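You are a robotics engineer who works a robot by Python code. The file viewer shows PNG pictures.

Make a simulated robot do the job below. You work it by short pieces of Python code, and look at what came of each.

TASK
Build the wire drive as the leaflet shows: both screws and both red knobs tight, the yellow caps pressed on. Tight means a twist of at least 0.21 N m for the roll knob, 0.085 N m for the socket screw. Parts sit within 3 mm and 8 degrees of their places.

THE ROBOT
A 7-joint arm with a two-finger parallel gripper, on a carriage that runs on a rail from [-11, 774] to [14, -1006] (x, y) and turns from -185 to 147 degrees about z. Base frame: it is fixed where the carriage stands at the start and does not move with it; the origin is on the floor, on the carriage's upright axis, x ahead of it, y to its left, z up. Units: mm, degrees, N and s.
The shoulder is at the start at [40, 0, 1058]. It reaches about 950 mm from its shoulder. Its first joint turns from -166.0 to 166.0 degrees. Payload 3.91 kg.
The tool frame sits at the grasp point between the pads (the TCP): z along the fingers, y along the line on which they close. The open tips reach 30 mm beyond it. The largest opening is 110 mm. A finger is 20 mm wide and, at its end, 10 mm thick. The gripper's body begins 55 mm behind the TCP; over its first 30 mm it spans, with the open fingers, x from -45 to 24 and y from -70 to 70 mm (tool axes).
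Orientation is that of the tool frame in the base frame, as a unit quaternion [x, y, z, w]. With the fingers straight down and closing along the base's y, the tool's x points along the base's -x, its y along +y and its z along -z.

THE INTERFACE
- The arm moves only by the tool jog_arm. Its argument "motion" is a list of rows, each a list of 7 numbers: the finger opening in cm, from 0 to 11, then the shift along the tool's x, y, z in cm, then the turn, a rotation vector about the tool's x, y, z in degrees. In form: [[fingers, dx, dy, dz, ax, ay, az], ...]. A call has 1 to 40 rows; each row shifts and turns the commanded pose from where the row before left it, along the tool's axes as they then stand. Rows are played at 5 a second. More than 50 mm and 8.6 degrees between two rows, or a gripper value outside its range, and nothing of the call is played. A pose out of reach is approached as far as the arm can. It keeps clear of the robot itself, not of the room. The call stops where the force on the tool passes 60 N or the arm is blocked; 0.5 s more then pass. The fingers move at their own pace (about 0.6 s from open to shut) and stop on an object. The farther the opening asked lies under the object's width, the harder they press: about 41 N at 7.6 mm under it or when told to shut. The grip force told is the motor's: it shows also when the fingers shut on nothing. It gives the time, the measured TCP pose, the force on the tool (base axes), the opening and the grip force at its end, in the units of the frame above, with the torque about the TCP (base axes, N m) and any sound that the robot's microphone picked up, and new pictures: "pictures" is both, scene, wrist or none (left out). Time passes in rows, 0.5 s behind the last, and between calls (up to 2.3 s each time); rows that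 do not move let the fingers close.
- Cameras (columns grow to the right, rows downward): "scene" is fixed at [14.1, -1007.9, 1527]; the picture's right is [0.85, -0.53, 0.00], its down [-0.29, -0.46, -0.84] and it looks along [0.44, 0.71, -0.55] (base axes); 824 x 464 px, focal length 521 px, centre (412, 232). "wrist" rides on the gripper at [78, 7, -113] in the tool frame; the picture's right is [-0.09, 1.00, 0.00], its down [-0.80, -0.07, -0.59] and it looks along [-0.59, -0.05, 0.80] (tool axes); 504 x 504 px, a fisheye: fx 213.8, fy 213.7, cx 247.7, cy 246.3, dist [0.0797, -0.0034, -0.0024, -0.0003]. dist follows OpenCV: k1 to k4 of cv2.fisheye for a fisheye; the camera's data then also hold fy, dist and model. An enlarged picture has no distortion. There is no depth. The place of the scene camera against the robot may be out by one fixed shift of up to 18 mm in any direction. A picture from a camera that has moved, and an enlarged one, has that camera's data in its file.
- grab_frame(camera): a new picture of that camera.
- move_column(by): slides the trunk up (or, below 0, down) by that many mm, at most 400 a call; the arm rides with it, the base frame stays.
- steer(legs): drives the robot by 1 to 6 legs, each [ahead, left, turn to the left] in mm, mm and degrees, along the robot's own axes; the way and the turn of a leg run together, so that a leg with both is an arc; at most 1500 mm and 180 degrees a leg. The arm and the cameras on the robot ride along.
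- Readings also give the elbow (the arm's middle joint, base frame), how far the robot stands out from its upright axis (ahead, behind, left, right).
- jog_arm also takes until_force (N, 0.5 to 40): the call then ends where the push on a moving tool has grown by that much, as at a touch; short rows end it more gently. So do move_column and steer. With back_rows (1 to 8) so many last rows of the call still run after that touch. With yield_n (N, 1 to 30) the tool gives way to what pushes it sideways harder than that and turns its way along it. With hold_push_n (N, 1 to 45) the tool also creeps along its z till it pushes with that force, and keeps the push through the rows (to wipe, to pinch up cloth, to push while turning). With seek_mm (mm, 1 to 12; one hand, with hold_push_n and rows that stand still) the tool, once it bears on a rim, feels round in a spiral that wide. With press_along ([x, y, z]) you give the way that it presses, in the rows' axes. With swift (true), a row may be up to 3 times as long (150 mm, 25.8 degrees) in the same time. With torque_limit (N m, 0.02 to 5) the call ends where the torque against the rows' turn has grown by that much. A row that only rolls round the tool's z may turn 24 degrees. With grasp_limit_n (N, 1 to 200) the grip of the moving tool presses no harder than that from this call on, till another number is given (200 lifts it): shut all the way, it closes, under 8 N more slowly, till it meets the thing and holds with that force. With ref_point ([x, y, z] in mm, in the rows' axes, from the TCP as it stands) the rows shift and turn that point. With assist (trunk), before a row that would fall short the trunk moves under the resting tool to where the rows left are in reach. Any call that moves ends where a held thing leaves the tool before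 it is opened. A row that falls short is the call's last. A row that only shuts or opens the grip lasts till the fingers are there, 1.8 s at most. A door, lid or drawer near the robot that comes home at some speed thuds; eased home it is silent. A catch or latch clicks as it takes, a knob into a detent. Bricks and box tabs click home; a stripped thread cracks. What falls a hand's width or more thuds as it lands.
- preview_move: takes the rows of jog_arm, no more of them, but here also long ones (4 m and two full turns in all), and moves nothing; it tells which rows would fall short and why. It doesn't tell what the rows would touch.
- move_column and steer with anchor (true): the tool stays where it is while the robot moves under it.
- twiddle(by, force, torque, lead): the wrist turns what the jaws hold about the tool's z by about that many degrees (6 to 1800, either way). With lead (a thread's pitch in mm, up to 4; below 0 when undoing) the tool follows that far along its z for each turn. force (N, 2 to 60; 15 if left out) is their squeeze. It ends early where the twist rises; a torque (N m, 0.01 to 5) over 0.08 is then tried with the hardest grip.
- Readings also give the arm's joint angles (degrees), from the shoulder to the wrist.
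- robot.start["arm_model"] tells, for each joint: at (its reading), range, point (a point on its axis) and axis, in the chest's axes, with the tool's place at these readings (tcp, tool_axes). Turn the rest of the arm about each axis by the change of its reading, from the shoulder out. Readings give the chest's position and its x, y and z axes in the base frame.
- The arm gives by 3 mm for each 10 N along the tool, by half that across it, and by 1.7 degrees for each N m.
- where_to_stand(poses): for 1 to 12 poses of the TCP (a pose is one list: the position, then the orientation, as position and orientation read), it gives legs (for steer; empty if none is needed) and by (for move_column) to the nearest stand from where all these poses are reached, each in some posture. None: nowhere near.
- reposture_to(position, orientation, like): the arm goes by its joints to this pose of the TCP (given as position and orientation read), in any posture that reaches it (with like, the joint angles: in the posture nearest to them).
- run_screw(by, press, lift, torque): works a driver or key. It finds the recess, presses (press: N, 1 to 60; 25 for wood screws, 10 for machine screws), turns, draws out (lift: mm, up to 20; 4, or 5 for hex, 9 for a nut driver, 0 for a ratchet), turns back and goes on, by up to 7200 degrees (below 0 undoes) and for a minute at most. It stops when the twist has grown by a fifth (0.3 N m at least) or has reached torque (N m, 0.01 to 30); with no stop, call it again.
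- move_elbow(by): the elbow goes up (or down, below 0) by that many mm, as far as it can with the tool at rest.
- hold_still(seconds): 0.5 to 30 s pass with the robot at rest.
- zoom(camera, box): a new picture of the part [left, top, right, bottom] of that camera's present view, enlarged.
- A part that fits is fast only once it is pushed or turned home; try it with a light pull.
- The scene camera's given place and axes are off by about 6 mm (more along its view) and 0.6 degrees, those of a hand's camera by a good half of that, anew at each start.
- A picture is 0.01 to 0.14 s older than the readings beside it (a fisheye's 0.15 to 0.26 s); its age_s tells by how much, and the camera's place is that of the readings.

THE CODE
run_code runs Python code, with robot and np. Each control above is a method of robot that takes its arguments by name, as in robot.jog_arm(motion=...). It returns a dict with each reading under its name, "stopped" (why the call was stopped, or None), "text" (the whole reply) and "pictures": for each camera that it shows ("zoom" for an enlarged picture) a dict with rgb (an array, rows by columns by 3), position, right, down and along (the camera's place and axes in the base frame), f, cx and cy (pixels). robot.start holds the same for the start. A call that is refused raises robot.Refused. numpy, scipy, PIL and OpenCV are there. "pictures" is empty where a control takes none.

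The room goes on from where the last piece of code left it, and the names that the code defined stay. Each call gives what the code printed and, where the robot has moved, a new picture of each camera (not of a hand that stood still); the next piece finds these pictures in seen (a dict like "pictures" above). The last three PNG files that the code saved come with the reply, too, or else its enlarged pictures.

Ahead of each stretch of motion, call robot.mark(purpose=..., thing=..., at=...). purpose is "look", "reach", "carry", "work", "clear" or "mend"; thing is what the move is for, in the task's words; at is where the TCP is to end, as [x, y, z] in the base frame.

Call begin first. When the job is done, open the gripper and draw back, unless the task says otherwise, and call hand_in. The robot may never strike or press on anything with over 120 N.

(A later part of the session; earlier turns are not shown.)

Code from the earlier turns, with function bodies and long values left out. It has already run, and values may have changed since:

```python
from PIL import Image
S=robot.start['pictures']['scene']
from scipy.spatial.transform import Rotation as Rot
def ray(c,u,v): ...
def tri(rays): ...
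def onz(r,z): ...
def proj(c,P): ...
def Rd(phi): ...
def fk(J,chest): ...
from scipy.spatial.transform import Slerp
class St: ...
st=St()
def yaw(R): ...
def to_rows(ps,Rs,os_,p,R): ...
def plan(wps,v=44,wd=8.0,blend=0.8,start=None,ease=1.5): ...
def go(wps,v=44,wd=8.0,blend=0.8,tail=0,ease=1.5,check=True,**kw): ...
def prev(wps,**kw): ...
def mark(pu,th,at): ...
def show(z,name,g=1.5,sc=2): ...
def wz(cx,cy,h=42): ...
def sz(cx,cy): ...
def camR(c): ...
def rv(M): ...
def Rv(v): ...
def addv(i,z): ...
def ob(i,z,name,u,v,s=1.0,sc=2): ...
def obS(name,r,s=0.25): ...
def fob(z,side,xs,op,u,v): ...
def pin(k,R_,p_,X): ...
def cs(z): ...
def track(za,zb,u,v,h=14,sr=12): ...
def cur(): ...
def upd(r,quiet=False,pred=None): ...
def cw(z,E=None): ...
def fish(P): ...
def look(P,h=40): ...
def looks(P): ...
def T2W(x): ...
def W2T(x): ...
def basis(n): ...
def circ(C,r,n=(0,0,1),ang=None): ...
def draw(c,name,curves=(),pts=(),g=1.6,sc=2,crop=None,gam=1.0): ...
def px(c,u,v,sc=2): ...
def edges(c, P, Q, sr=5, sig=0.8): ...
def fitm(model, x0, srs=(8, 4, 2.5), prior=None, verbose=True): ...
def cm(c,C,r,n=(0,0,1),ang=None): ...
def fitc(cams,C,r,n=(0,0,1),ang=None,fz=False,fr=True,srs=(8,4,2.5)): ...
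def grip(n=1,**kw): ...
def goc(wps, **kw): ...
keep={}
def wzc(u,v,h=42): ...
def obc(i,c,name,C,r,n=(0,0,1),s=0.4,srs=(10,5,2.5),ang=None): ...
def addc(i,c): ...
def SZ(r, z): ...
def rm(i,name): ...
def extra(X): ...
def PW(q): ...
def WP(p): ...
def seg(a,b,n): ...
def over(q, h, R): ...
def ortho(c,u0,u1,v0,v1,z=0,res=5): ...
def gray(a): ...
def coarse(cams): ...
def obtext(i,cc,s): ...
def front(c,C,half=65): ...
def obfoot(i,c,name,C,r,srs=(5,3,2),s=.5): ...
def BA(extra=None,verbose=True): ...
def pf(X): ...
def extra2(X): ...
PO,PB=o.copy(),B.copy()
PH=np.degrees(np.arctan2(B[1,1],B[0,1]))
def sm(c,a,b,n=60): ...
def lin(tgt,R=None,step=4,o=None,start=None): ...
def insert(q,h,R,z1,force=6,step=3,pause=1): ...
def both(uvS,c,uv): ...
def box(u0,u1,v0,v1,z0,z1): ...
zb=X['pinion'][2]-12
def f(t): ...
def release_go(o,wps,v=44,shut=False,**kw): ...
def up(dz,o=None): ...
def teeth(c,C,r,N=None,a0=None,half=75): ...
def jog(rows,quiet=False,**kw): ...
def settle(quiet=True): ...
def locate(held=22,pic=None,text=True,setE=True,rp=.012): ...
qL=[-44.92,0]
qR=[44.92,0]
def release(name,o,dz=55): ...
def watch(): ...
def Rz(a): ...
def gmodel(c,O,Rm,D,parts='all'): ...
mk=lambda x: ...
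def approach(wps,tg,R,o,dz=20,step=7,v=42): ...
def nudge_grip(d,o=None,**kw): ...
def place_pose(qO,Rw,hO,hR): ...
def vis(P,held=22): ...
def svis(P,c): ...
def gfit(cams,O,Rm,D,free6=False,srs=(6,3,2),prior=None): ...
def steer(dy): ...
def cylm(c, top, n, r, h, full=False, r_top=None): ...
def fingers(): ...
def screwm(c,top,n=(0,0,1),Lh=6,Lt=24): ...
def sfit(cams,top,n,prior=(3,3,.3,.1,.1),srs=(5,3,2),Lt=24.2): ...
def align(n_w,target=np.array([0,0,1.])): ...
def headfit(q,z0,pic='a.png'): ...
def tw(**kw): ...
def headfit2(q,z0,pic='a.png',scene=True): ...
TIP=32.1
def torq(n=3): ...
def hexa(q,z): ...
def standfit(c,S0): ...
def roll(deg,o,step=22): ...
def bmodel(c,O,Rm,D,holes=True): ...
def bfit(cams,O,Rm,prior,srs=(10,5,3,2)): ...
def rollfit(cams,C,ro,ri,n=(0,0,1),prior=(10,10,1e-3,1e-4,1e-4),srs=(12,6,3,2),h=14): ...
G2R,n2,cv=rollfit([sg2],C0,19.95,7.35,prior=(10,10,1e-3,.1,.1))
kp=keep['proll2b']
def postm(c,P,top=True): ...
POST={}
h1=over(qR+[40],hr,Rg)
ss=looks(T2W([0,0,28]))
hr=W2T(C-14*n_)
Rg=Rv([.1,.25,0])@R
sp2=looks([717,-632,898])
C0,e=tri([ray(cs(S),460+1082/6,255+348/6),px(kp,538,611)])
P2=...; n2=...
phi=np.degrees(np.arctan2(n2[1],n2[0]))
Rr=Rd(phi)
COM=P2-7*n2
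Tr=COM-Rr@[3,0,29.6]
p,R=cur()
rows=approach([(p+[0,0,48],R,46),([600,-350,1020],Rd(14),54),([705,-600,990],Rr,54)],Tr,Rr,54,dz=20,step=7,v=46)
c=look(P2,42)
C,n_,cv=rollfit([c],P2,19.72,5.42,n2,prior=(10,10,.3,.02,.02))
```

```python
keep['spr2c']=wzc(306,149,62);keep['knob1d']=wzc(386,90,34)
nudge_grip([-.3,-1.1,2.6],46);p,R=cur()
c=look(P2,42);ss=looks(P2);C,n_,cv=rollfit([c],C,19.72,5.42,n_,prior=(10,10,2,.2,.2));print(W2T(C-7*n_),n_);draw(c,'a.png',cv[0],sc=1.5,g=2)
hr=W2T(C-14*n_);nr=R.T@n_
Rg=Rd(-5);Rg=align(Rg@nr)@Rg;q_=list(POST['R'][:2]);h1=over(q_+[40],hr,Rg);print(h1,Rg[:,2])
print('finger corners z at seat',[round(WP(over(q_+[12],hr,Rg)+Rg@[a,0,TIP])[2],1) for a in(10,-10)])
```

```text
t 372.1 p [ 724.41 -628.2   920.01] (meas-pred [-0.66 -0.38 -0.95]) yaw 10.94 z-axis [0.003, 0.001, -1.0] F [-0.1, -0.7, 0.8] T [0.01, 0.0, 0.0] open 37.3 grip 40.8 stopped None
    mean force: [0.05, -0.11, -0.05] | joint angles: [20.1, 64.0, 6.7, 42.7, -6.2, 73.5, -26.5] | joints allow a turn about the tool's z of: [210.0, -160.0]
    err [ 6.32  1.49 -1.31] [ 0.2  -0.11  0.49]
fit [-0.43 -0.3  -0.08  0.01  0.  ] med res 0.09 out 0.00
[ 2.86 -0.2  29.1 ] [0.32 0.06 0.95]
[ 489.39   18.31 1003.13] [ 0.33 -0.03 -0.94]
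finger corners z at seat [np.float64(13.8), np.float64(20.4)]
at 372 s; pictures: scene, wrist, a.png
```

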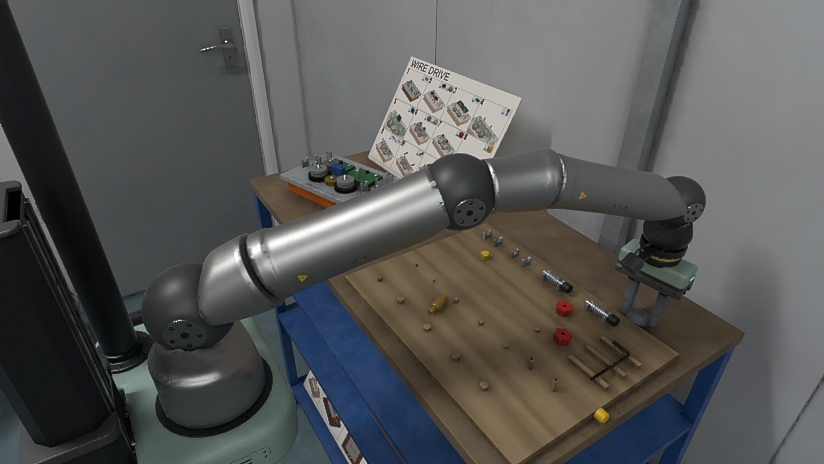

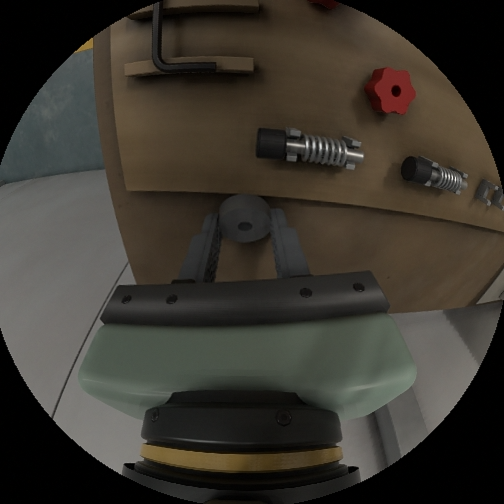

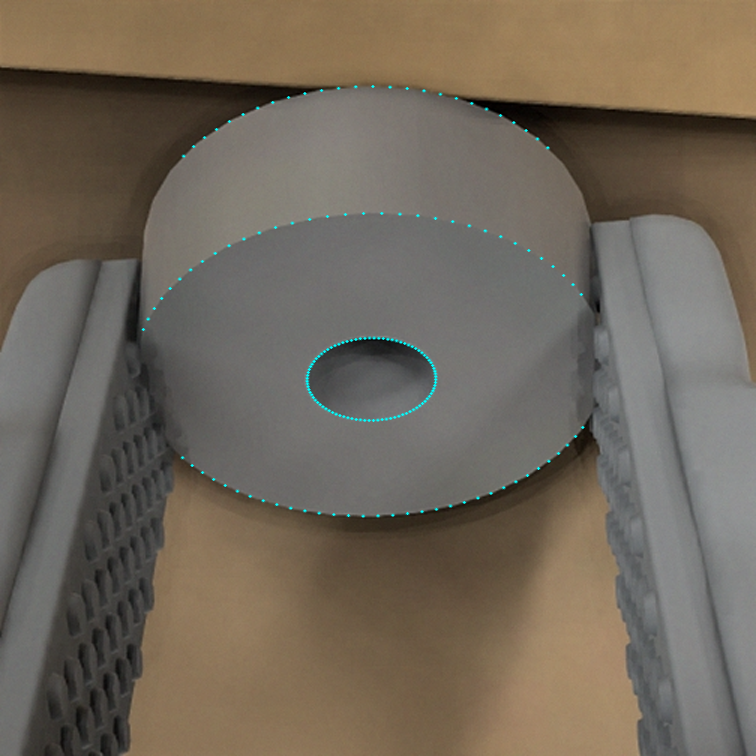

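```python
mark('carry','pressure roll',over(q_+[12],hr,Rg))
Rm_=Slerp([0,1],Rot.from_matrix([R,Rg]))([.6]).as_matrix()[0]
rows,o=plan([(p+[-3,0,55],R,0),([585,-300,1030],Rm_,0),(h1+[0,-15,26],Rg,0),(h1+[0,0,18],Rg,0),(h1,Rg,0)],ease=2,v=46)
print(robot.preview_move(motion=rows)['text']);jog(rows)
settle();locate(held=24);p,R=cur()
c=look(T2W([2,0,24]),42);ss=looks(T2W([0,0,28]));C,n_,cv=rollfit([c,ss],T2W(hr+14*nr),19.72,5.42,R@nr,prior=(3,3,2,.05,.05),srs=(5,3,2));print(W2T(C),n_,WP(C-14*n_))
draw(c,'a.png',cv[0],sc=1.2,g=2);draw(ss,'b.png',cv[1],sc=3,crop=(950,400,1550,1000),g=2)
```

```text
every row is in reach
t 376.3 p [ 489.73   17.54 1002.12] (meas-pred [ 0.36 -0.8  -1.06]) yaw -5.22 z-axis [0.324, -0.032, -0.946] F [0.7, -0.6, -1.7] T [-0.03, 0.0, 0.01] open 37.3 grip 40.2 stopped None
    joint angles: [-47.3, 34.8, 2.5, 86.2, -22.1, 50.0, 67.2] | joints allow a turn about the tool's z of: [160.0, -260.0]
    err [ 1.2  -1.44 -0.25] [0.01 0.05 0.27]
mean F [-0.02, 0.05, -0.84] T [0.0, 0.02, -0.03] err [ 1.24 -1.87 -0.01] [0.01 0.07 0.28]
locate [-0.82  0.41 -1.14  0.   -0.    0.01] ncc 0.98 med [(0, 0.14), (1, 0.13), (4, 0.18), (5, 0.61), (6, 0.08), (7, 0.08)]
fit [-0.04  0.03  0.03  0.    0.  ] med res 0.11 out 0.01
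[ 0.6  -0.17 22.45] [0. 0. 1.] [46.03 40.35 37.98]
at 377 s; pictures: scene, wrist, a.png, b.png
```

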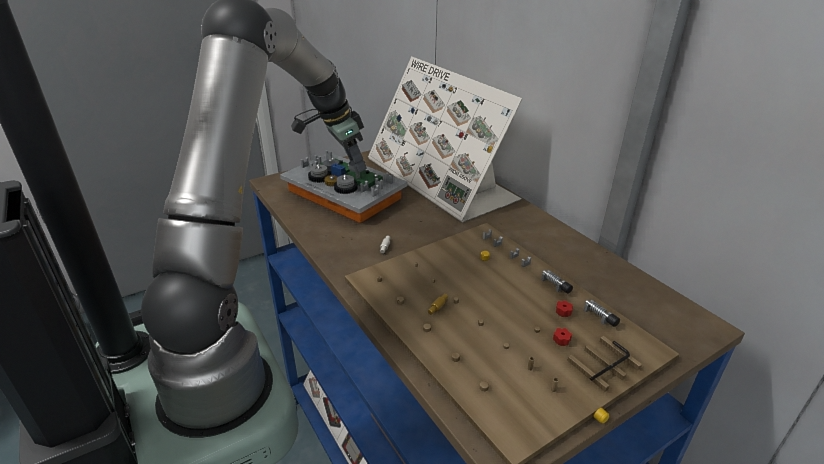

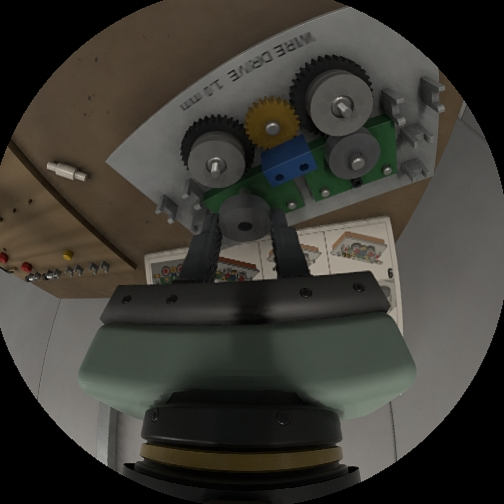

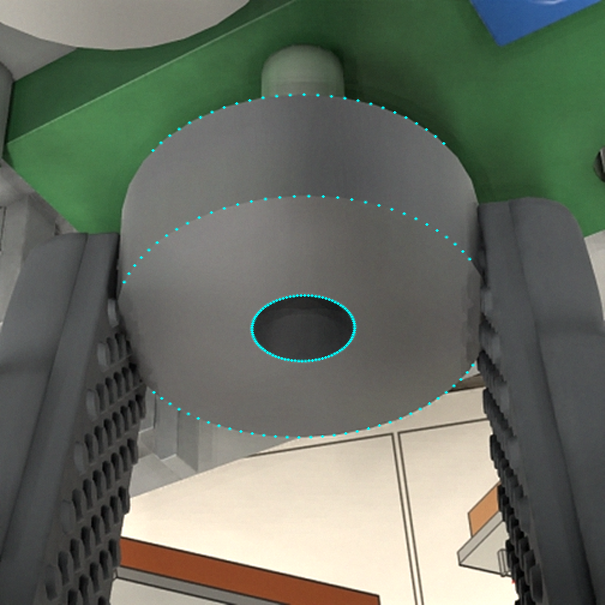

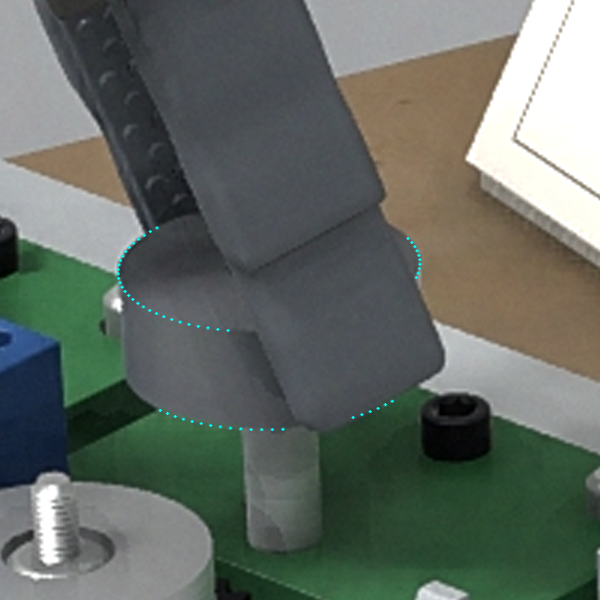

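```python
hr=W2T(C-14*n_);Rg=align(n_)@R
r=insert(q_,hr,Rg,11.2,force=7,step=4)
settle();locate(held=24);print(WP(T2W(hr)))
sk=looks([585,-580,905]);draw(sk,'a.png',crop=(450,150,1200,800));draw(keep['knob1'],'b.png',sc=1.5);draw(keep['knob1d'],'c.png',sc=1.5)
```

```text
t 379.0 p [490.76  17.7  976.1 ] (meas-pred [ 1.36 -0.58  1.82]) yaw -5.28 z-axis [0.33, -0.029, -0.943] F [1.5, -1.9, 2.0] T [-0.06, -0.13, -0.03] open 36.2 grip 40.8 stopped None
    joint angles: [-46.7, 36.7, 3.3, 87.6, -24.3, 46.8, 69.7] | joints allow a turn about the tool's z of: [160.0, -260.0]
    err [ 1.73 -1.88  0.6 ] [-0.03 -0.05  0.21]
held at [46.57 42.33 13.03]
mean F [1.24, -2.03, 2.0] T [-0.11, -0.17, 0.01] err [ 1.45 -1.85  0.55] [-0.06 -0.15  0.22]
locate [-0.82  0.79 -1.1   0.01 -0.01  0.01] ncc 0.98 med [(0, 0.16), (1, 0.14), (4, 0.19), (5, 0.79), (6, 0.32), (7, 0.07)]
[45.5  41.72 11.92]
at 380 s; pictures: scene, wrist, a.png, b.png, c.png
```

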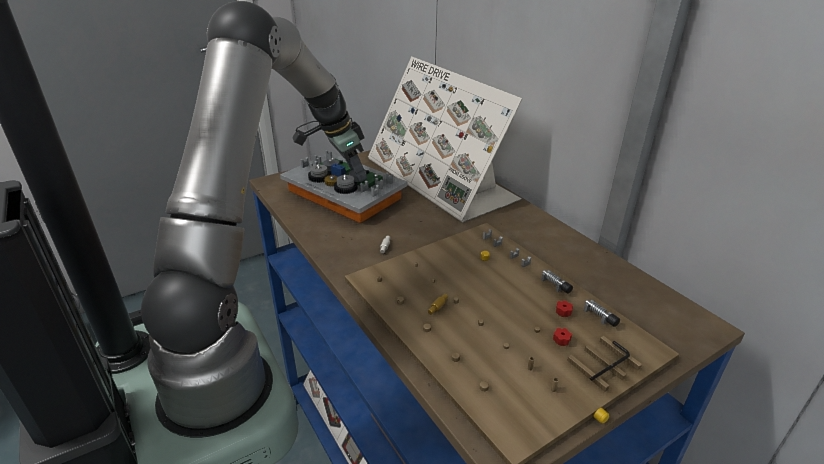

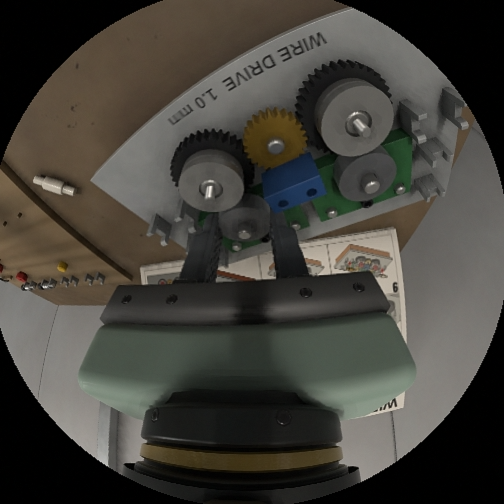

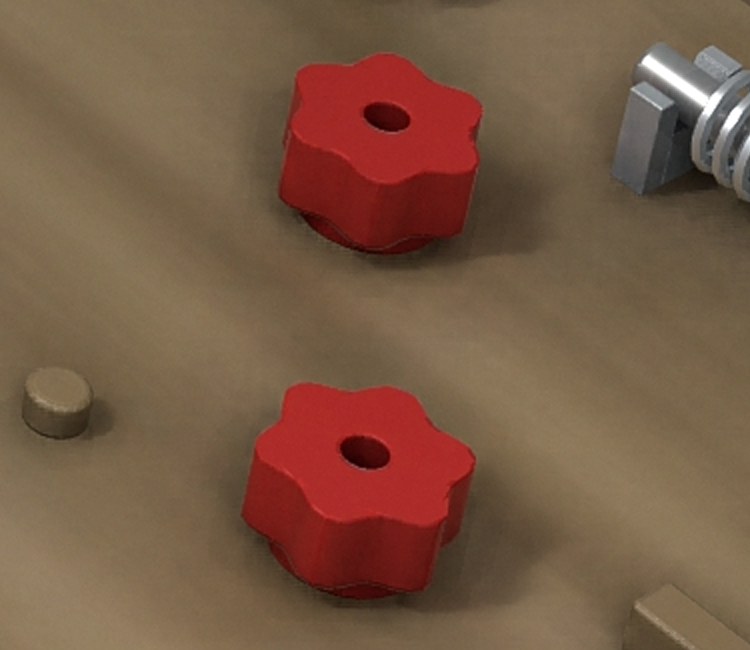

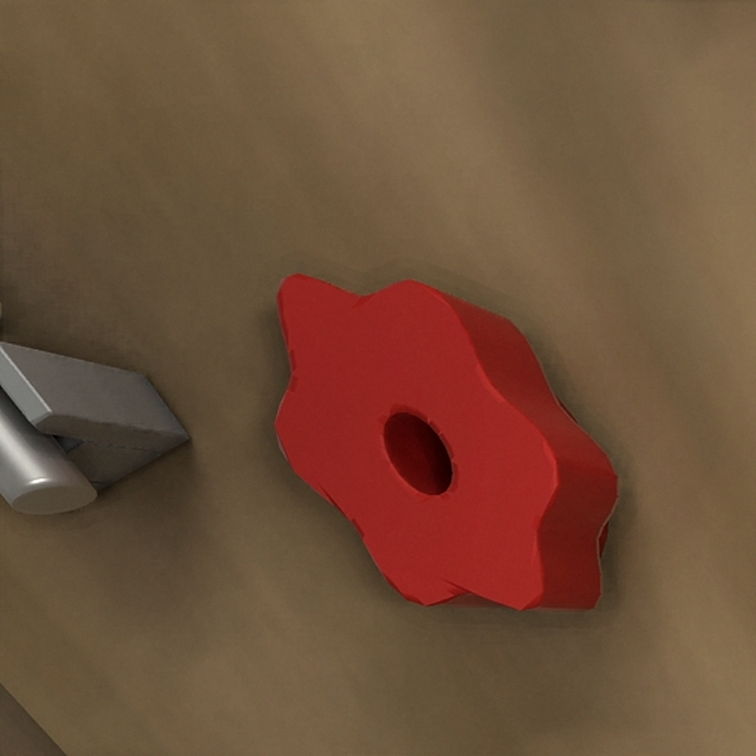

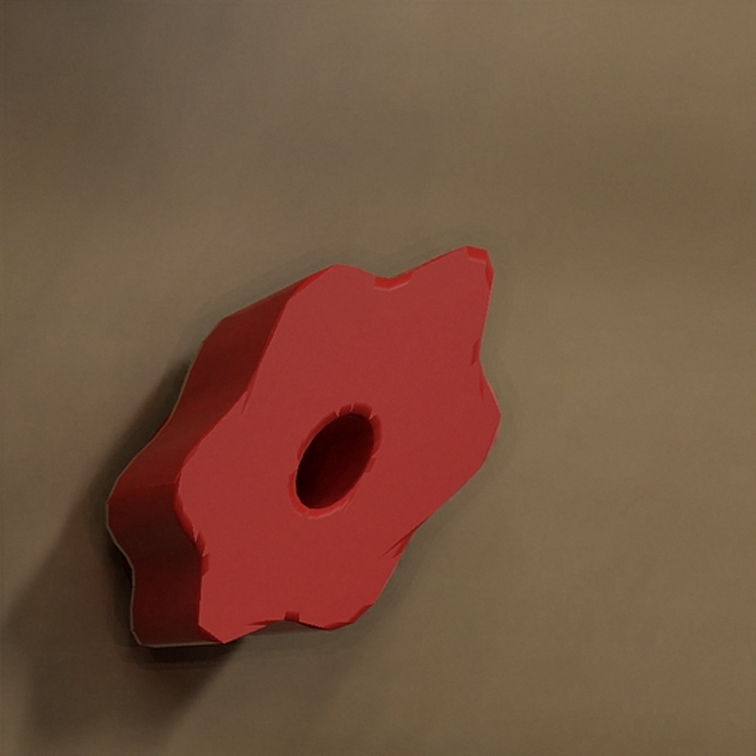

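```python
def star(C,ph,r0,a,ang):
    t=np.radians(ang);r=r0+a*np.cos(6*(t-np.radians(ph)));return np.array(C)+np.stack([r*np.cos(t),r*np.sin(t),0*t],1)
def knobm(c,C,ph,r0=13.6,a=1.4,rh=3.3,half=85):
    ang=front(c,C,half)+180;return [(c,star(C,ph,r0,a,ang),star(C,ph,r0,a,ang+.5)),cm(c,C,rh,ang=np.arange(0,360,10.))]
K1,e=tri([px(sk,450+387,150+117),px(keep['knob1'],420,451,1.5),px(keep['knob1d'],336,460,1.5)]);print(K1,e)
K2=onz(px(sk,450+365,150+452),K1[2]);print(K2)
ph1=np.degrees(np.arctan2(*(onz(px(sk,450+388,150+54),K1[2])-K1)[1::-1]));ph2=np.degrees(np.arctan2(*(onz(px(sk,450+475,150+459),K1[2])-K2)[1::-1]))
x=fitm(lambda x:sum([knobm(c,x[:3],x[3],x[4],x[5],x[6]) for c in(sk,keep['knob1'],keep['knob1d'])],[]),np.r_[K1,ph1,13.6,1.4,3.3],srs=(8,5,3));K1=x[:3];ph1=x[3];KD=x[4:]
x=fitm(lambda x:knobm(sk,np.r_[x[:2],K1[2]],x[2],*KD),np.r_[K2[:2],ph2],srs=(6,3));K2=np.r_[x[:2],K1[2]];ph2=x[2]
aa=np.arange(0,360,3.)
draw(sk,'a.png',[star(K1,ph1,KD[0],KD[1],aa),star(K2,ph2,KD[0],KD[1],aa),star(K2-[0,0,13],ph2,KD[0],KD[1],aa),circ(np.r_[K1[:2],zb],11)],crop=(450,150,1200,800))
print(K1[2]-zb,ph1%60,ph2%60)
```

```text
[ 615.12 -552.21  906.91] [0.37 0.36 0.26]
[ 561.95 -600.58  906.91]
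fit [ 615.41 -552.27  906.51   41.48   13.48    1.4     3.36] med res 0.48 out 0.31
fit [ 562.27 -600.31  -34.95] med res 0.19 out 0.01
16.274534303819223 41.47671043140072 25.045429473045864
at 380 s; pictures: a.png
```

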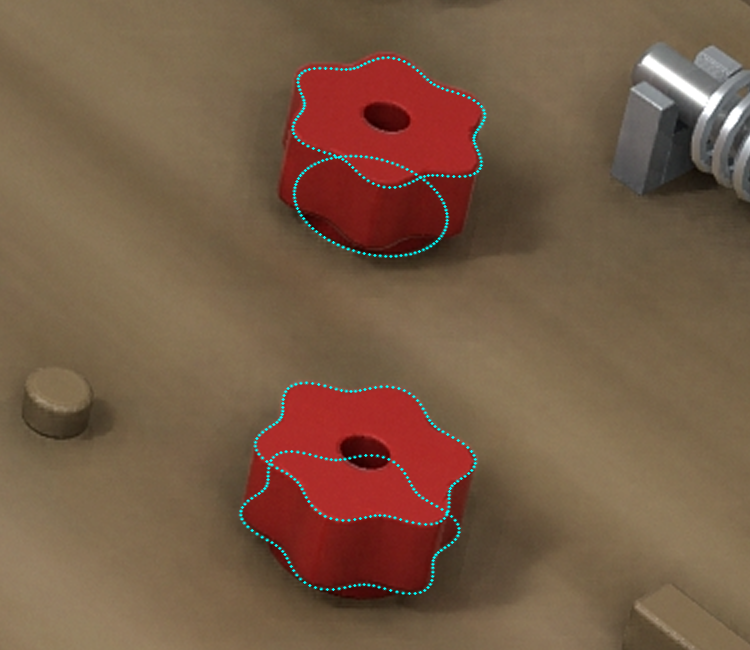

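```python
release('pressure roll',46)
KH=16.4
def reach_knob(K,phi,via):
    Tk=K+[0,0,TIP-7.0];Rk=Rd(phi);p,R=cur()
    mark('reach','red knob',Tk)
    rows=approach([(p+[0,0,48],R,st.open),(via,Rd(phi-5),42)],Tk,Rk,42,dz=18,step=7,v=46)
    print(len(rows),robot.preview_move(motion=rows)['text']);jog(rows);settle()
def knobfit(cams,C,ph,prior=(10,10,1e-3,10),srs=(12,6,3)):
    def full(c,C,ph):
        a1=front(c,C,88)+180;a2=front(c,C,45)
        return [(c,star(C-[0,0,.3],ph,KD[0],KD[1],a1),star(C-[0,0,.3],ph,KD[0],KD[1],a1+.5)),cm(c,C,3.3,ang=np.arange(0,360,10.)),(c,star(C-[0,0,12.8],ph,KD[0],KD[1],a2),star(C-[0,0,12.8],ph,KD[0],KD[1],a2+.5))]
    ms=[[(vis(P,0) if 'E' in c else svis(P,c)) for _,P,Q in full(c,C,ph)] for c in cams]
    def model(x): return [(c,P[m],Q[m]) for c,mm in zip(cams,ms) for (_,P,Q),m in zip(full(c,C+x[:3],ph+x[3]),mm) if m.sum()>2]
    x=fitm(model,np.zeros(4),srs,prior=prior)
    return C+x[:3],ph+x[3],[[m[1] for m in model(x) if m[0] is c] for c in cams]
reach_knob(K1,41.5,[590,-480,1015])
c=look(K1,36);ss=looks(K1);C,ph,cv=knobfit([c,ss],K1,ph1,prior=(10,10,2,10));print(W2T(C),ph-yaw(cur()[1]));draw(c,'a.png',cv[0],sc=1.5)
```

```text
20 every row is in reach
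t 384.8 p [ 616.33 -551.52  928.42] (meas-pred [ 0.93  0.75 -3.19]) yaw 41.71 z-axis [0.0, 0.004, -1.0] F [-0.2, 0.1, 1.0] T [-0.01, 0.02, -0.02] open 42.0 grip 0.0 stopped None
    joint angles: [21.5, 41.6, 11.4, 85.7, -9.1, 53.7, -49.3] | joints allow a turn about the tool's z of: [260.0, -150.0]
    err [ 4.22 -0.26 -1.67] [ 0.1  -0.17  0.43]
mean F [-0.05, -0.1, 0.19] T [0.03, -0.02, -0.02] err [ 4.29 -0.37 -1.36] [ 0.1  -0.19  0.42]
fit [-1.63 -0.82  2.1   0.12] med res 0.50 out 0.25
[ 3.    0.56 20.02] -0.10364284344949937
at 385 s; pictures: scene, wrist, a.png
```

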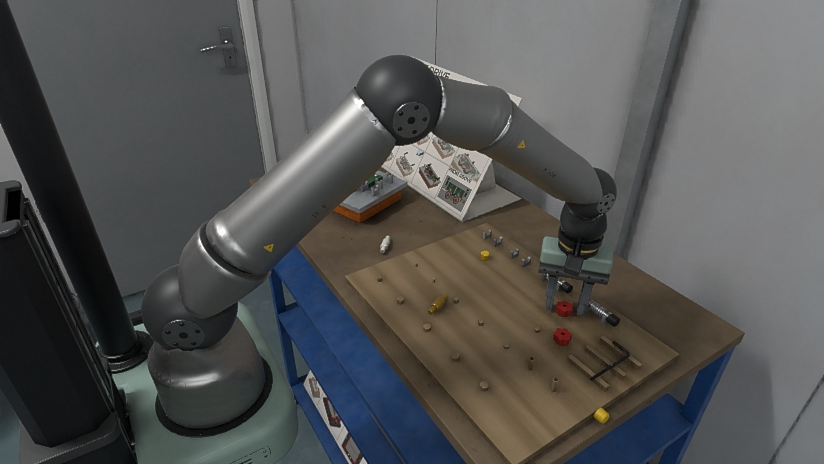

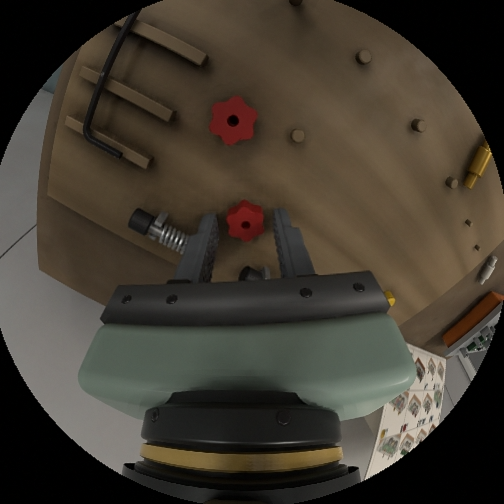

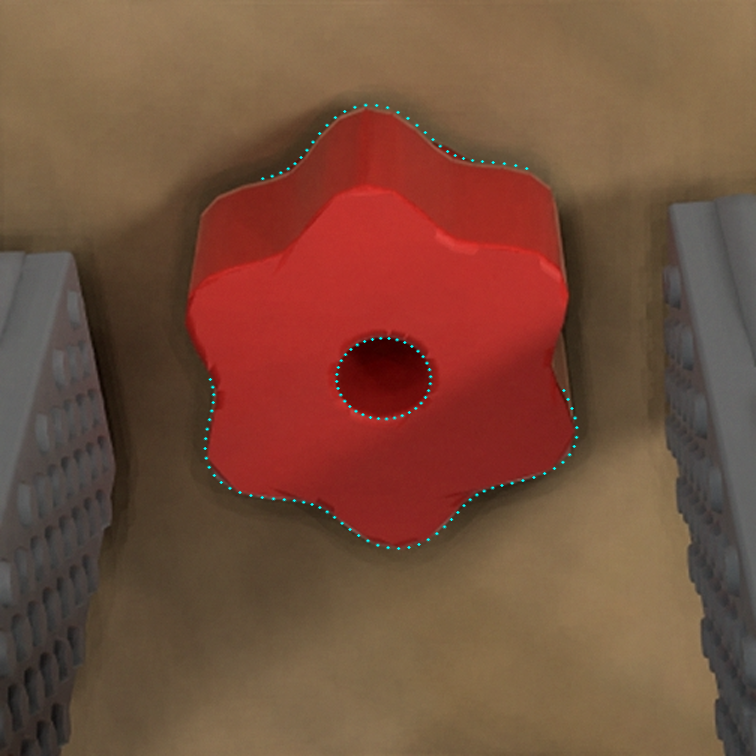

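```python
KS=dict(r0=KD[0],a=KD[1],rh=3.3,h=12.5)
def kfull(c,C,ph,D):
    a1=front(c,C,88)+180;a2=front(c,C,45)
    return [(c,star(C-[0,0,.3],ph,D['r0'],D['a'],a1),star(C-[0,0,.3],ph,D['r0'],D['a'],a1+.5)),cm(c,C,D['rh'],ang=np.arange(0,360,10.)),(c,star(C-[0,0,D['h']],ph,D['r0'],D['a'],a2),star(C-[0,0,D['h']],ph,D['r0'],D['a'],a2+.5))]
k2c=look(K2,36);keep['k2c']=k2c
x=fitm(lambda x:kfull(k2c,x[:3],x[3],{**KS,'r0':x[4],'a':x[5],'rh':x[6]})[:2]+kfull(sk,x[:3],x[3],{**KS,'r0':x[4],'a':x[5],'rh':x[6]})[:2],np.r_[K2,ph2,13.5,1.4,3.3],srs=(8,4,2));K2=x[:3];ph2=x[3];KS.update(r0=x[4],a=x[5],rh=x[6])
x=fitm(lambda x:kfull(c,np.r_[x[:2],K2[2]],x[2],{**KS,'h':x[3]}),np.r_[K1[:2],ph1,12],srs=(8,4,2));KS['h']=x[3];C=np.r_[x[:2],K2[2]];ph=x[2];print(W2T(C),KS)
draw(c,'a.png',[m[1] for m in kfull(c,C,ph,KS)],sc=1.5);draw(ss,'b.png',[m[1] for m in kfull(ss,C,ph,KS)]+fingers(),sc=3,crop=(850,350,1650,950))
```

```text
fit [ 561.29 -601.07  907.89  -34.94   13.39    1.4     3.32] med res 0.21 out 0.01
fit [ 614.16 -552.86   42.21   11.87] med res 0.27 out 0.10
[ 2.57  0.47 20.73] {'r0': np.float64(13.38587206051119), 'a': np.float64(1.4034456266827742), 'rh': np.float64(3.323867410218957), 'h': np.float64(11.867670955439511)}
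at 385 s; pictures: a.png, b.png
```

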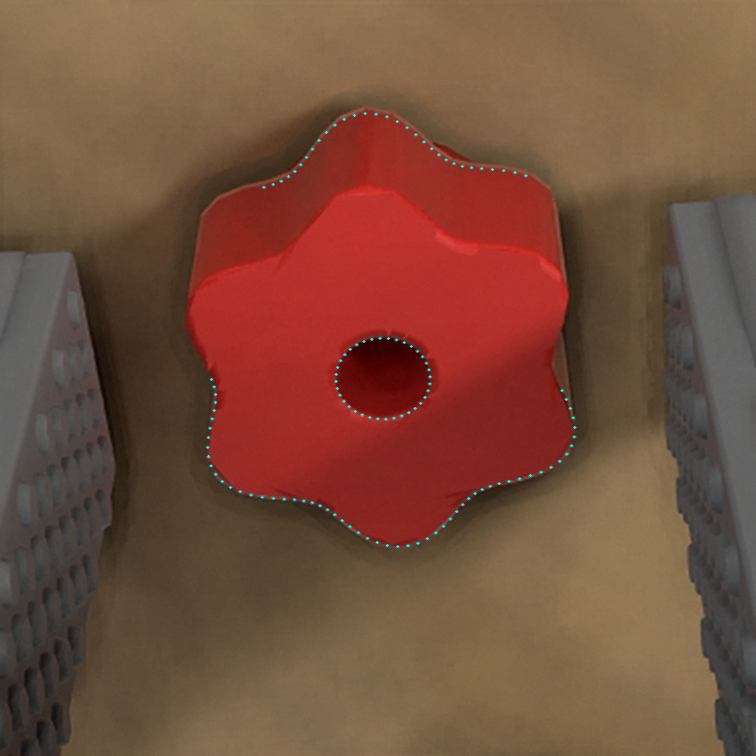

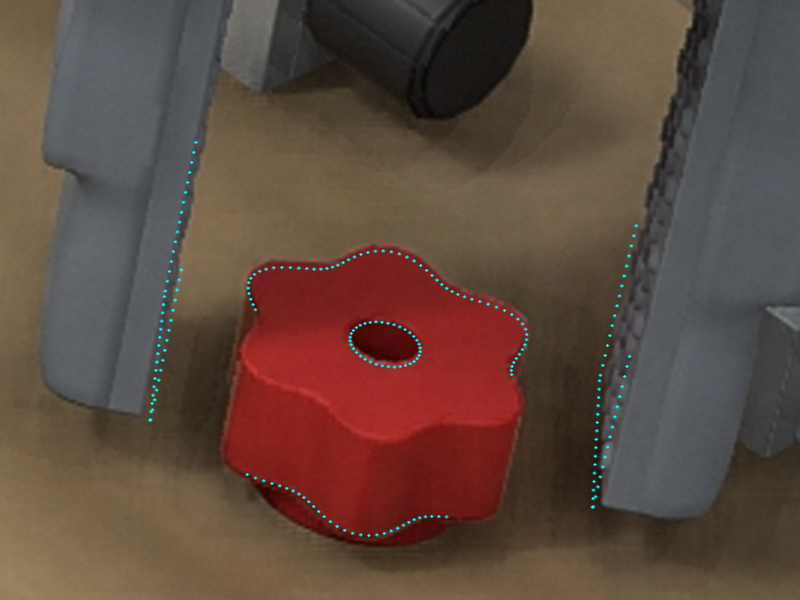

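```python
KH=18.0;KD=[KS['r0'],KS['a']]
def knobfit(cams,C,ph,prior=(10,10,1e-3,10),srs=(12,6,3)):
    ms=[[(vis(P,0) if 'E' in c else svis(P,c)) for _,P,Q in kfull(c,C,ph,KS)] for c in cams]
    def model(x): return [(c,P[m],Q[m]) for c,mm in zip(cams,ms) for (_,P,Q),m in zip(kfull(c,C+x[:3],ph+x[3],KS),mm) if m.sum()>2]
    x=fitm(model,np.zeros(4),srs,prior=prior)
    return C+x[:3],ph+x[3],[[m[1] for m in model(x) if m[0] is c] for c in cams]
nudge_grip([2.4,.6,-2.0],34);p,R=cur()
c=look(K1,36);C,ph,cv=knobfit([c],T2W([0,-.1,22.7]),ph);print(W2T(C),ph-yaw(R))
hk=W2T(C-[0,0,KH]);kph=ph-yaw(R);Rk=Rd(80);h1=over(qL+[40],hk,Rk)
mark('carry','red knob',over(qL+[34],hk,Rk))
rows,o=plan([(p+[-3,0,60],R,0),([500,-200,1030],Rd(65),0),(h1+[0,-15,24],Rk,0),(h1+[0,0,18],Rk,0),(h1,Rk,0)],ease=2,v=46)
jog(rows);settle();locate(held=17);p,R=cur()
c=look(T2W([0,0,24]),36);ss=looks(T2W([0,0,34]));C,ph,cv=knobfit([c,ss],T2W(hk-[0,0,KH]),kph+yaw(R),prior=(3,3,2,3),srs=(5,3,2));print(W2T(C),WP(C+R[:,2]*KH))
draw(c,'a.png',cv[0],sc=1.2);draw(ss,'b.png',cv[1]+[circ(C+R[:,2]*KH,11),circ(PW(qL+[26]),3)],sc=4,crop=(1350,600,1950,1300),g=2)
```

```text
t 386.5 p [ 614.97 -552.    931.08] (meas-pred [1.23 1.17 0.72]) yaw 41.65 z-axis [0.001, 0.004, -1.0] F [-0.4, -0.6, 0.9] T [0.05, 0.0, -0.01] open 26.9 grip 41.1 stopped None
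    mean force: [-0.3, -0.01, 0.35] | joint angles: [21.6, 41.3, 11.4, 86.0, -9.0, 53.7, -49.4] | joints allow a turn about the tool's z of: [260.0, -150.0]
    err [ 5.5   0.82 -0.75] [ 0.08 -0.23  0.37]
fit [-0.85 -0.76  0.   -0.5 ] med res 0.50 out 0.27
[ 1.14 -0.1  22.7 ] 0.06803985270652646
t 390.8 p [ 426.66   87.58 1009.27] (meas-pred [ 0.25 -1.82  0.87]) yaw 79.99 z-axis [-0.004, 0.001, -1.0] F [0.1, -0.1, -0.1] T [-0.02, -0.01, 0.0] open 26.9 grip 40.5 stopped None
    joint angles: [-36.5, 44.5, 28.4, 70.7, -20.6, 69.9, -15.2] | joints allow a turn about the tool's z of: [220.0, -170.0]
    err [ 0.83 -2.73 -0.04] [0.16 0.02 0.36]
mean F [-0.33, -0.15, -0.35] T [-0.01, 0.01, 0.01] err [ 0.99 -2.94 -0.02] [0.11 0.01 0.35]
locate [ 0.38 -0.42  0.06 -0.    0.02  0.01] ncc 0.98 med [(0, 0.13), (1, 0.25), (2, 0.46), (6, 1.41), (7, 0.26)]
fit [ 0.14  0.59 -0.86  0.2 ] med res 0.33 out 0.19
[ 0.6  -0.17 23.56] [-43.03   0.05  40.08]
at 391 s; pictures: scene, wrist, a.png, b.png
```

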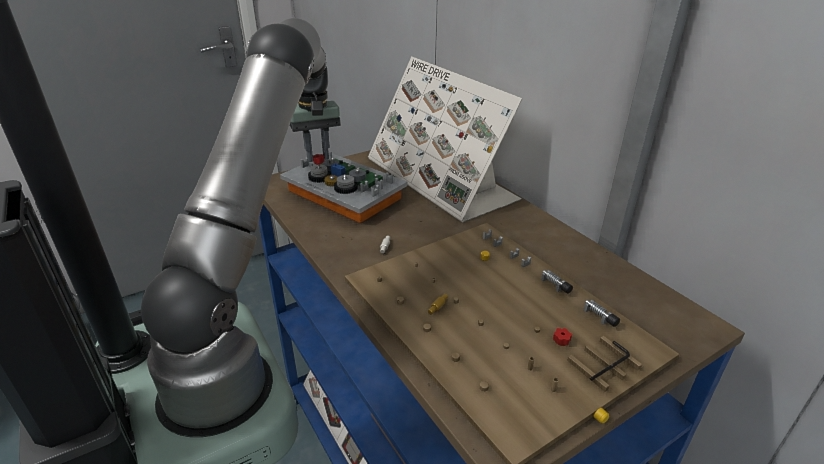

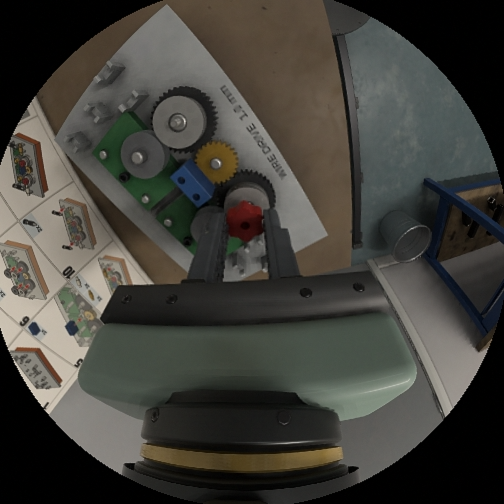

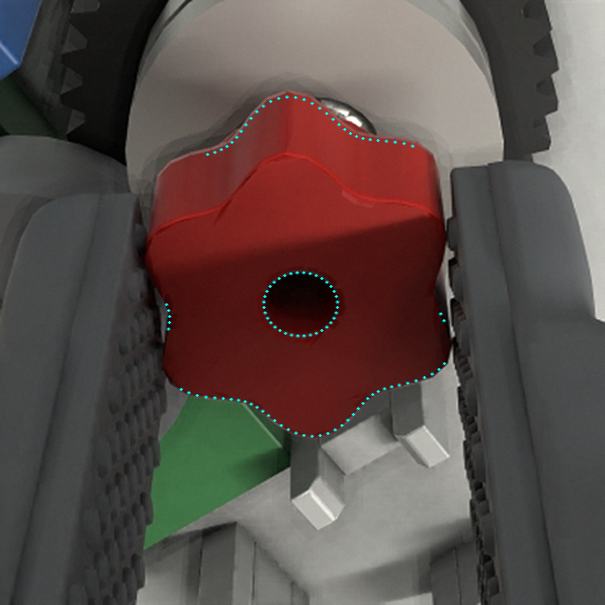

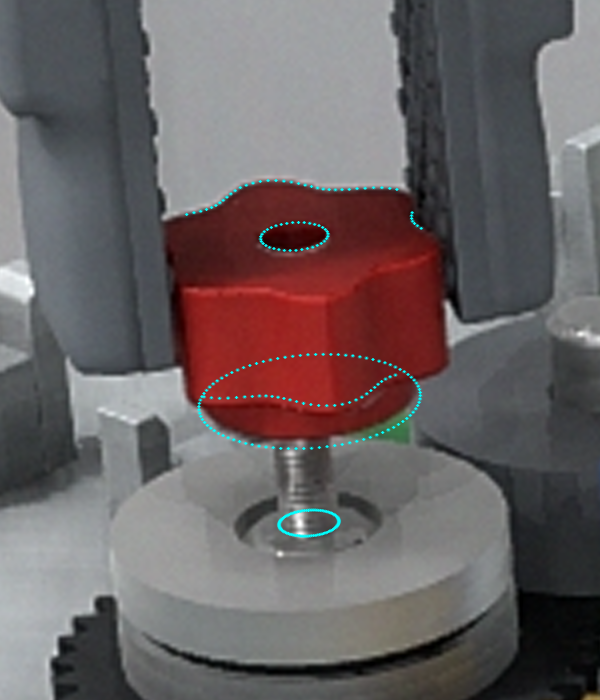

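```python
KH=17.3;hk=W2T(C)+[0,0,KH];Rk=Rd(80)
r=insert(qL,hk,Rk,31,force=4,step=1.5,pause=2)
settle();locate(held=17);print(WP(T2W(hk)));p,R=cur()
c=look(T2W([0,0,24]),36);ss=looks(T2W([0,0,34]));C,ph,cv=knobfit([c,ss],T2W(hk-[0,0,KH]),kph+yaw(R),prior=(3,3,2,3),srs=(5,3,2));print(W2T(C),WP(C),WP(C+R[:,2]*KH))
draw(c,'a.png',cv[0],sc=1.2);draw(ss,'b.png',cv[1]+[circ(C+R[:,2]*KH,11)],sc=4,crop=(1350,600,1950,1300),g=2)
```

```text
t 393.6 p [426.35  89.81 999.68] (meas-pred [0.15 1.85 0.22]) yaw 80.01 z-axis [-0.007, -0.004, -1.0] F [-1.0, -2.7, 0.1] T [-0.09, 0.07, 0.03] open 26.9 grip 40.6 stopped None
    joint angles: [-36.9, 45.4, 28.1, 70.7, -20.8, 69.2, -14.9] | joints allow a turn about the tool's z of: [220.0, -170.0]
    err [ 1.45 -1.42  0.26] [-0.14  0.41  0.36]
held at [-45.76   0.11  31.12]
mean F [-1.78, -2.79, -0.08] T [-0.06, 0.06, 0.01] err [ 1.44 -1.39  0.24] [-0.16  0.42  0.37]
locate [ 0.42 -0.95 -0.36 -0.    0.01  0.01] ncc 0.99 med [(0, 0.12), (1, 0.2), (2, 2.03), (6, 0.23), (7, 0.07)]
[-45.2    0.38  30.82]
fit [-0.05 -0.09  0.08 -0.71] med res 0.43 out 0.12
[ 0.71 -0.14 23.47] [-45.17   0.44  48.2 ] [-45.13   0.3   30.9 ]
at 394 s; pictures: scene, wrist, a.png, b.png
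```

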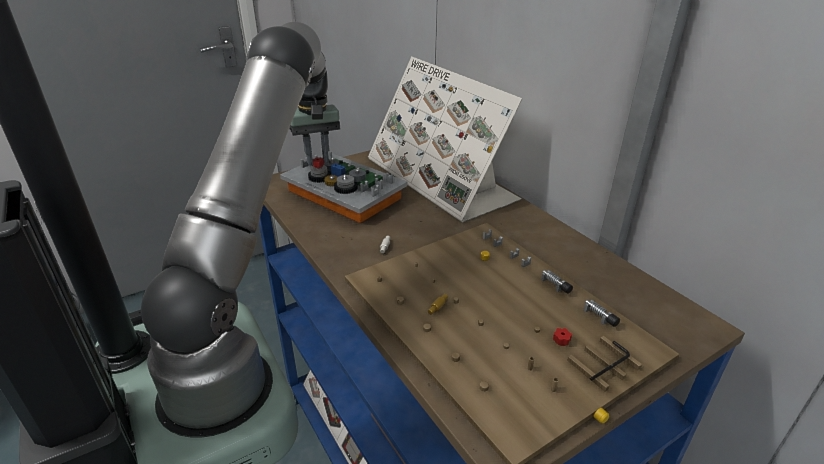

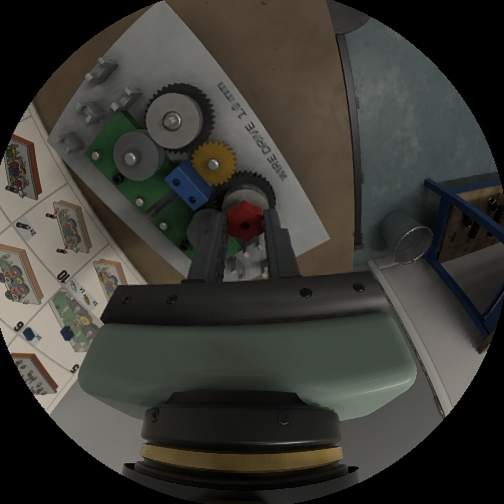

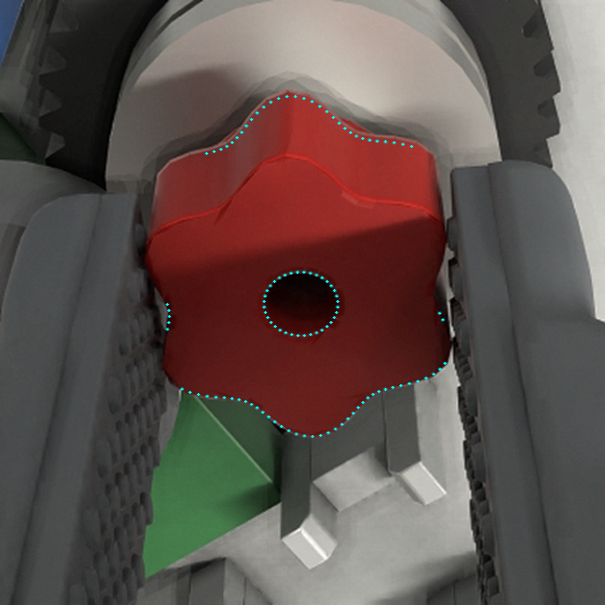

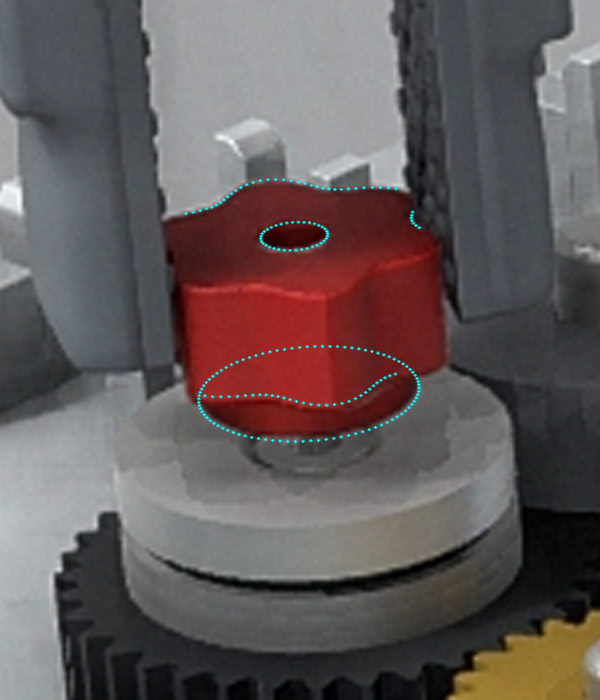

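```python
d=R.T@np.array([-.35,-.55,0])
r=jog([[0,d[0]/10,d[1]/10,0,0,0,0]]+[[0,0,0,.08,0,0,0]]*6+[[0]*7],until_force=3)
settle();locate(held=17);print(WP(T2W(hk)))
```

```text
t 395.1 p [425.12  88.86 998.14] (meas-pred None) yaw 80.09 z-axis [-0.006, -0.003, -1.0] F [-1.1, -0.3, -0.2] T [-0.07, 0.02, 0.02] open 26.9 grip 41.0 stopped stopped in row 2: the force on the tool changed by as much as was asked; the commanded pose now lies on the row's line, as far along as the tool got
    joint angles: [-36.8, 45.3, 28.1, 71.1, -20.8, 68.9, -14.9] | joints allow a turn about the tool's z of: [220.0, -170.0] | stopped in row 2: the force on the tool changed by as much as was asked; the commanded pose now lies on the row's line, as far along as the tool got
    err [0. 0. 0.] [0. 0. 0.]
mean F [-0.41, -1.85, -0.98] T [-0.03, 0.01, 0.03] err [-0.  0.  0.] [0. 0. 0.]
locate [ 1.35  0.11 -0.01  0.    0.02  0.  ] ncc 0.99 med [(0, 0.14), (1, 0.19), (2, 1.4), (6, 0.27), (7, 0.25)]
[-44.98  -0.03  29.58]
at 396 s; pictures: scene, wrist, 847_zoom.png, 848_zoom.png, 849_zoom.png
```

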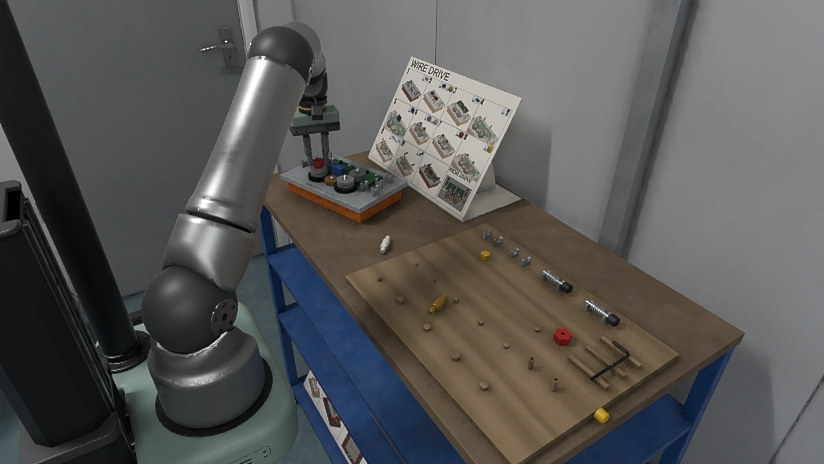

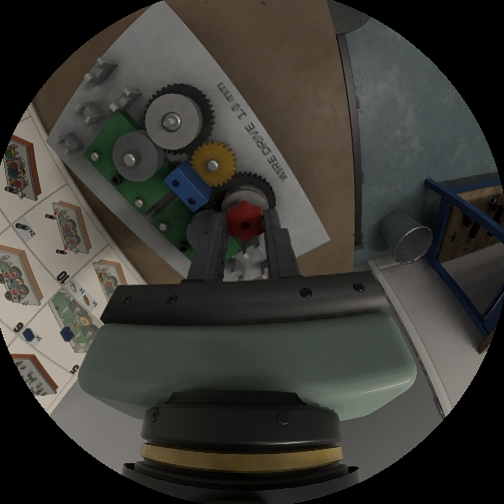

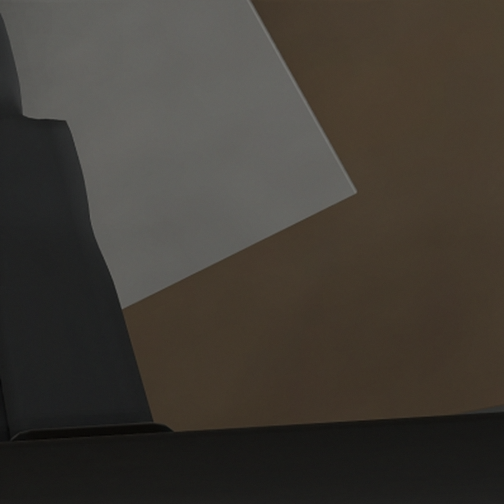

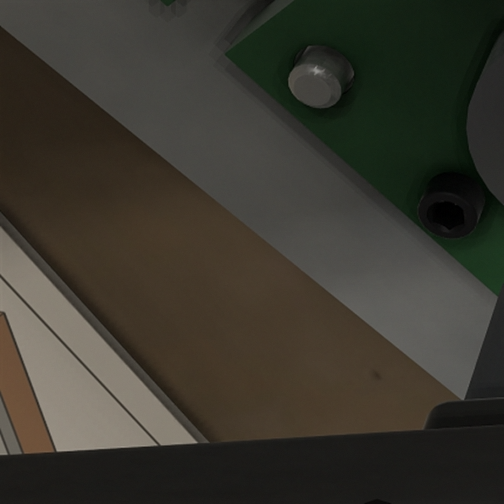

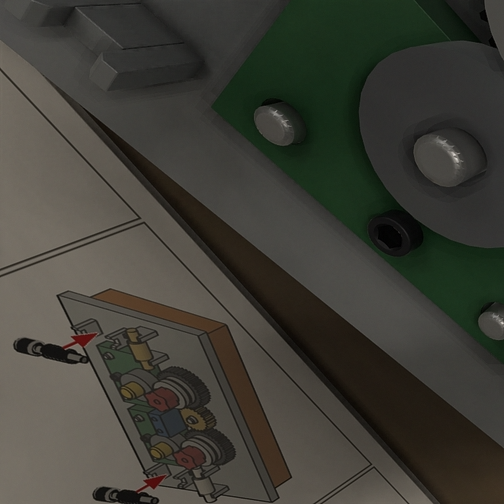

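```python
mark('work','red knob',cur()[0]-[0,0,3.6])
r=jog([[0,0,0,.07,0,0,0]]+roll(180,0,12),torque_limit=0.15)
settle()
def kstate(pic=None,ph=None,z=None):
    p,R=cur();ss=looks(T2W([0,0,34]));c=look(T2W([0,0,24]),36)
    C0=PW([st.kq[0],st.kq[1],z]);C,ph,cv=knobfit([c],C0,ph,srs=(16,8,3))
    # height from the fixed camera, with the knob on its stud
    ms=[svis(P,ss) for _,P,Q in kfull(ss,C0,ph,KS)]
    md=lambda x:[(ss,P[m],Q[m]) for (_,P,Q),m in zip(kfull(ss,C0+[x[1],x[2],x[0]],ph,KS),ms) if m.sum()>2]
    x=fitm(md,[0,0,0],srs=(6,3,2),prior=[5,.03,.03],verbose=False);zt_=z+x[0]
    r_=ray(c,*proj(c,C)[0]);Ct=onz(r_,PO[2]+zt_);print('knob top z %.2f'%zt_,'phase-yaw %.1f'%((ph-yaw(R)+30)%60-30),'in tool',W2T(Ct))
    if pic: Image.fromarray(np.hstack([draw(c,None,cv[0],sc=700/504),draw(ss,None,[m[1] for m in md(x)],sc=4,crop=(1350,600,1950,1300),g=2)])).save(pic)
    return zt_,ph,W2T(Ct)
st.kq=qL;zk,ph,off=kstate('a.png',yaw(cur()[1]),46.4)
```

```text
t 399.2 p [425.62  88.15 998.19] (meas-pred [-1.   -0.98  0.89]) yaw -100.36 z-axis [-0.001, -0.008, -1.0] F [-4.3, -6.5, 1.2] T [-0.19, 0.1, 0.02] open 26.9 grip 40.9 stopped None
    joint angles: [-59.8, 42.8, -12.1, 71.6, 8.6, 66.9, 147.7] | joints allow a turn about the tool's z of: [40.0, -350.0]
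    err [ 0.35 -0.87  0.89] [-0.31 -0.28 -0.45]
mean F [-3.01, -7.85, 0.82] T [-0.2, 0.08, 0.05] err [ 0.34 -0.86  0.89] [-0.31 -0.29 -0.47]
fit [-1.06 -0.04  0.    2.02] med res 0.54 out 0.30
knob top z 46.30 phase-yaw 2.0 in tool [ 0.2  -0.28 24.28]
at 400 s; pictures: scene, wrist, a.png
```

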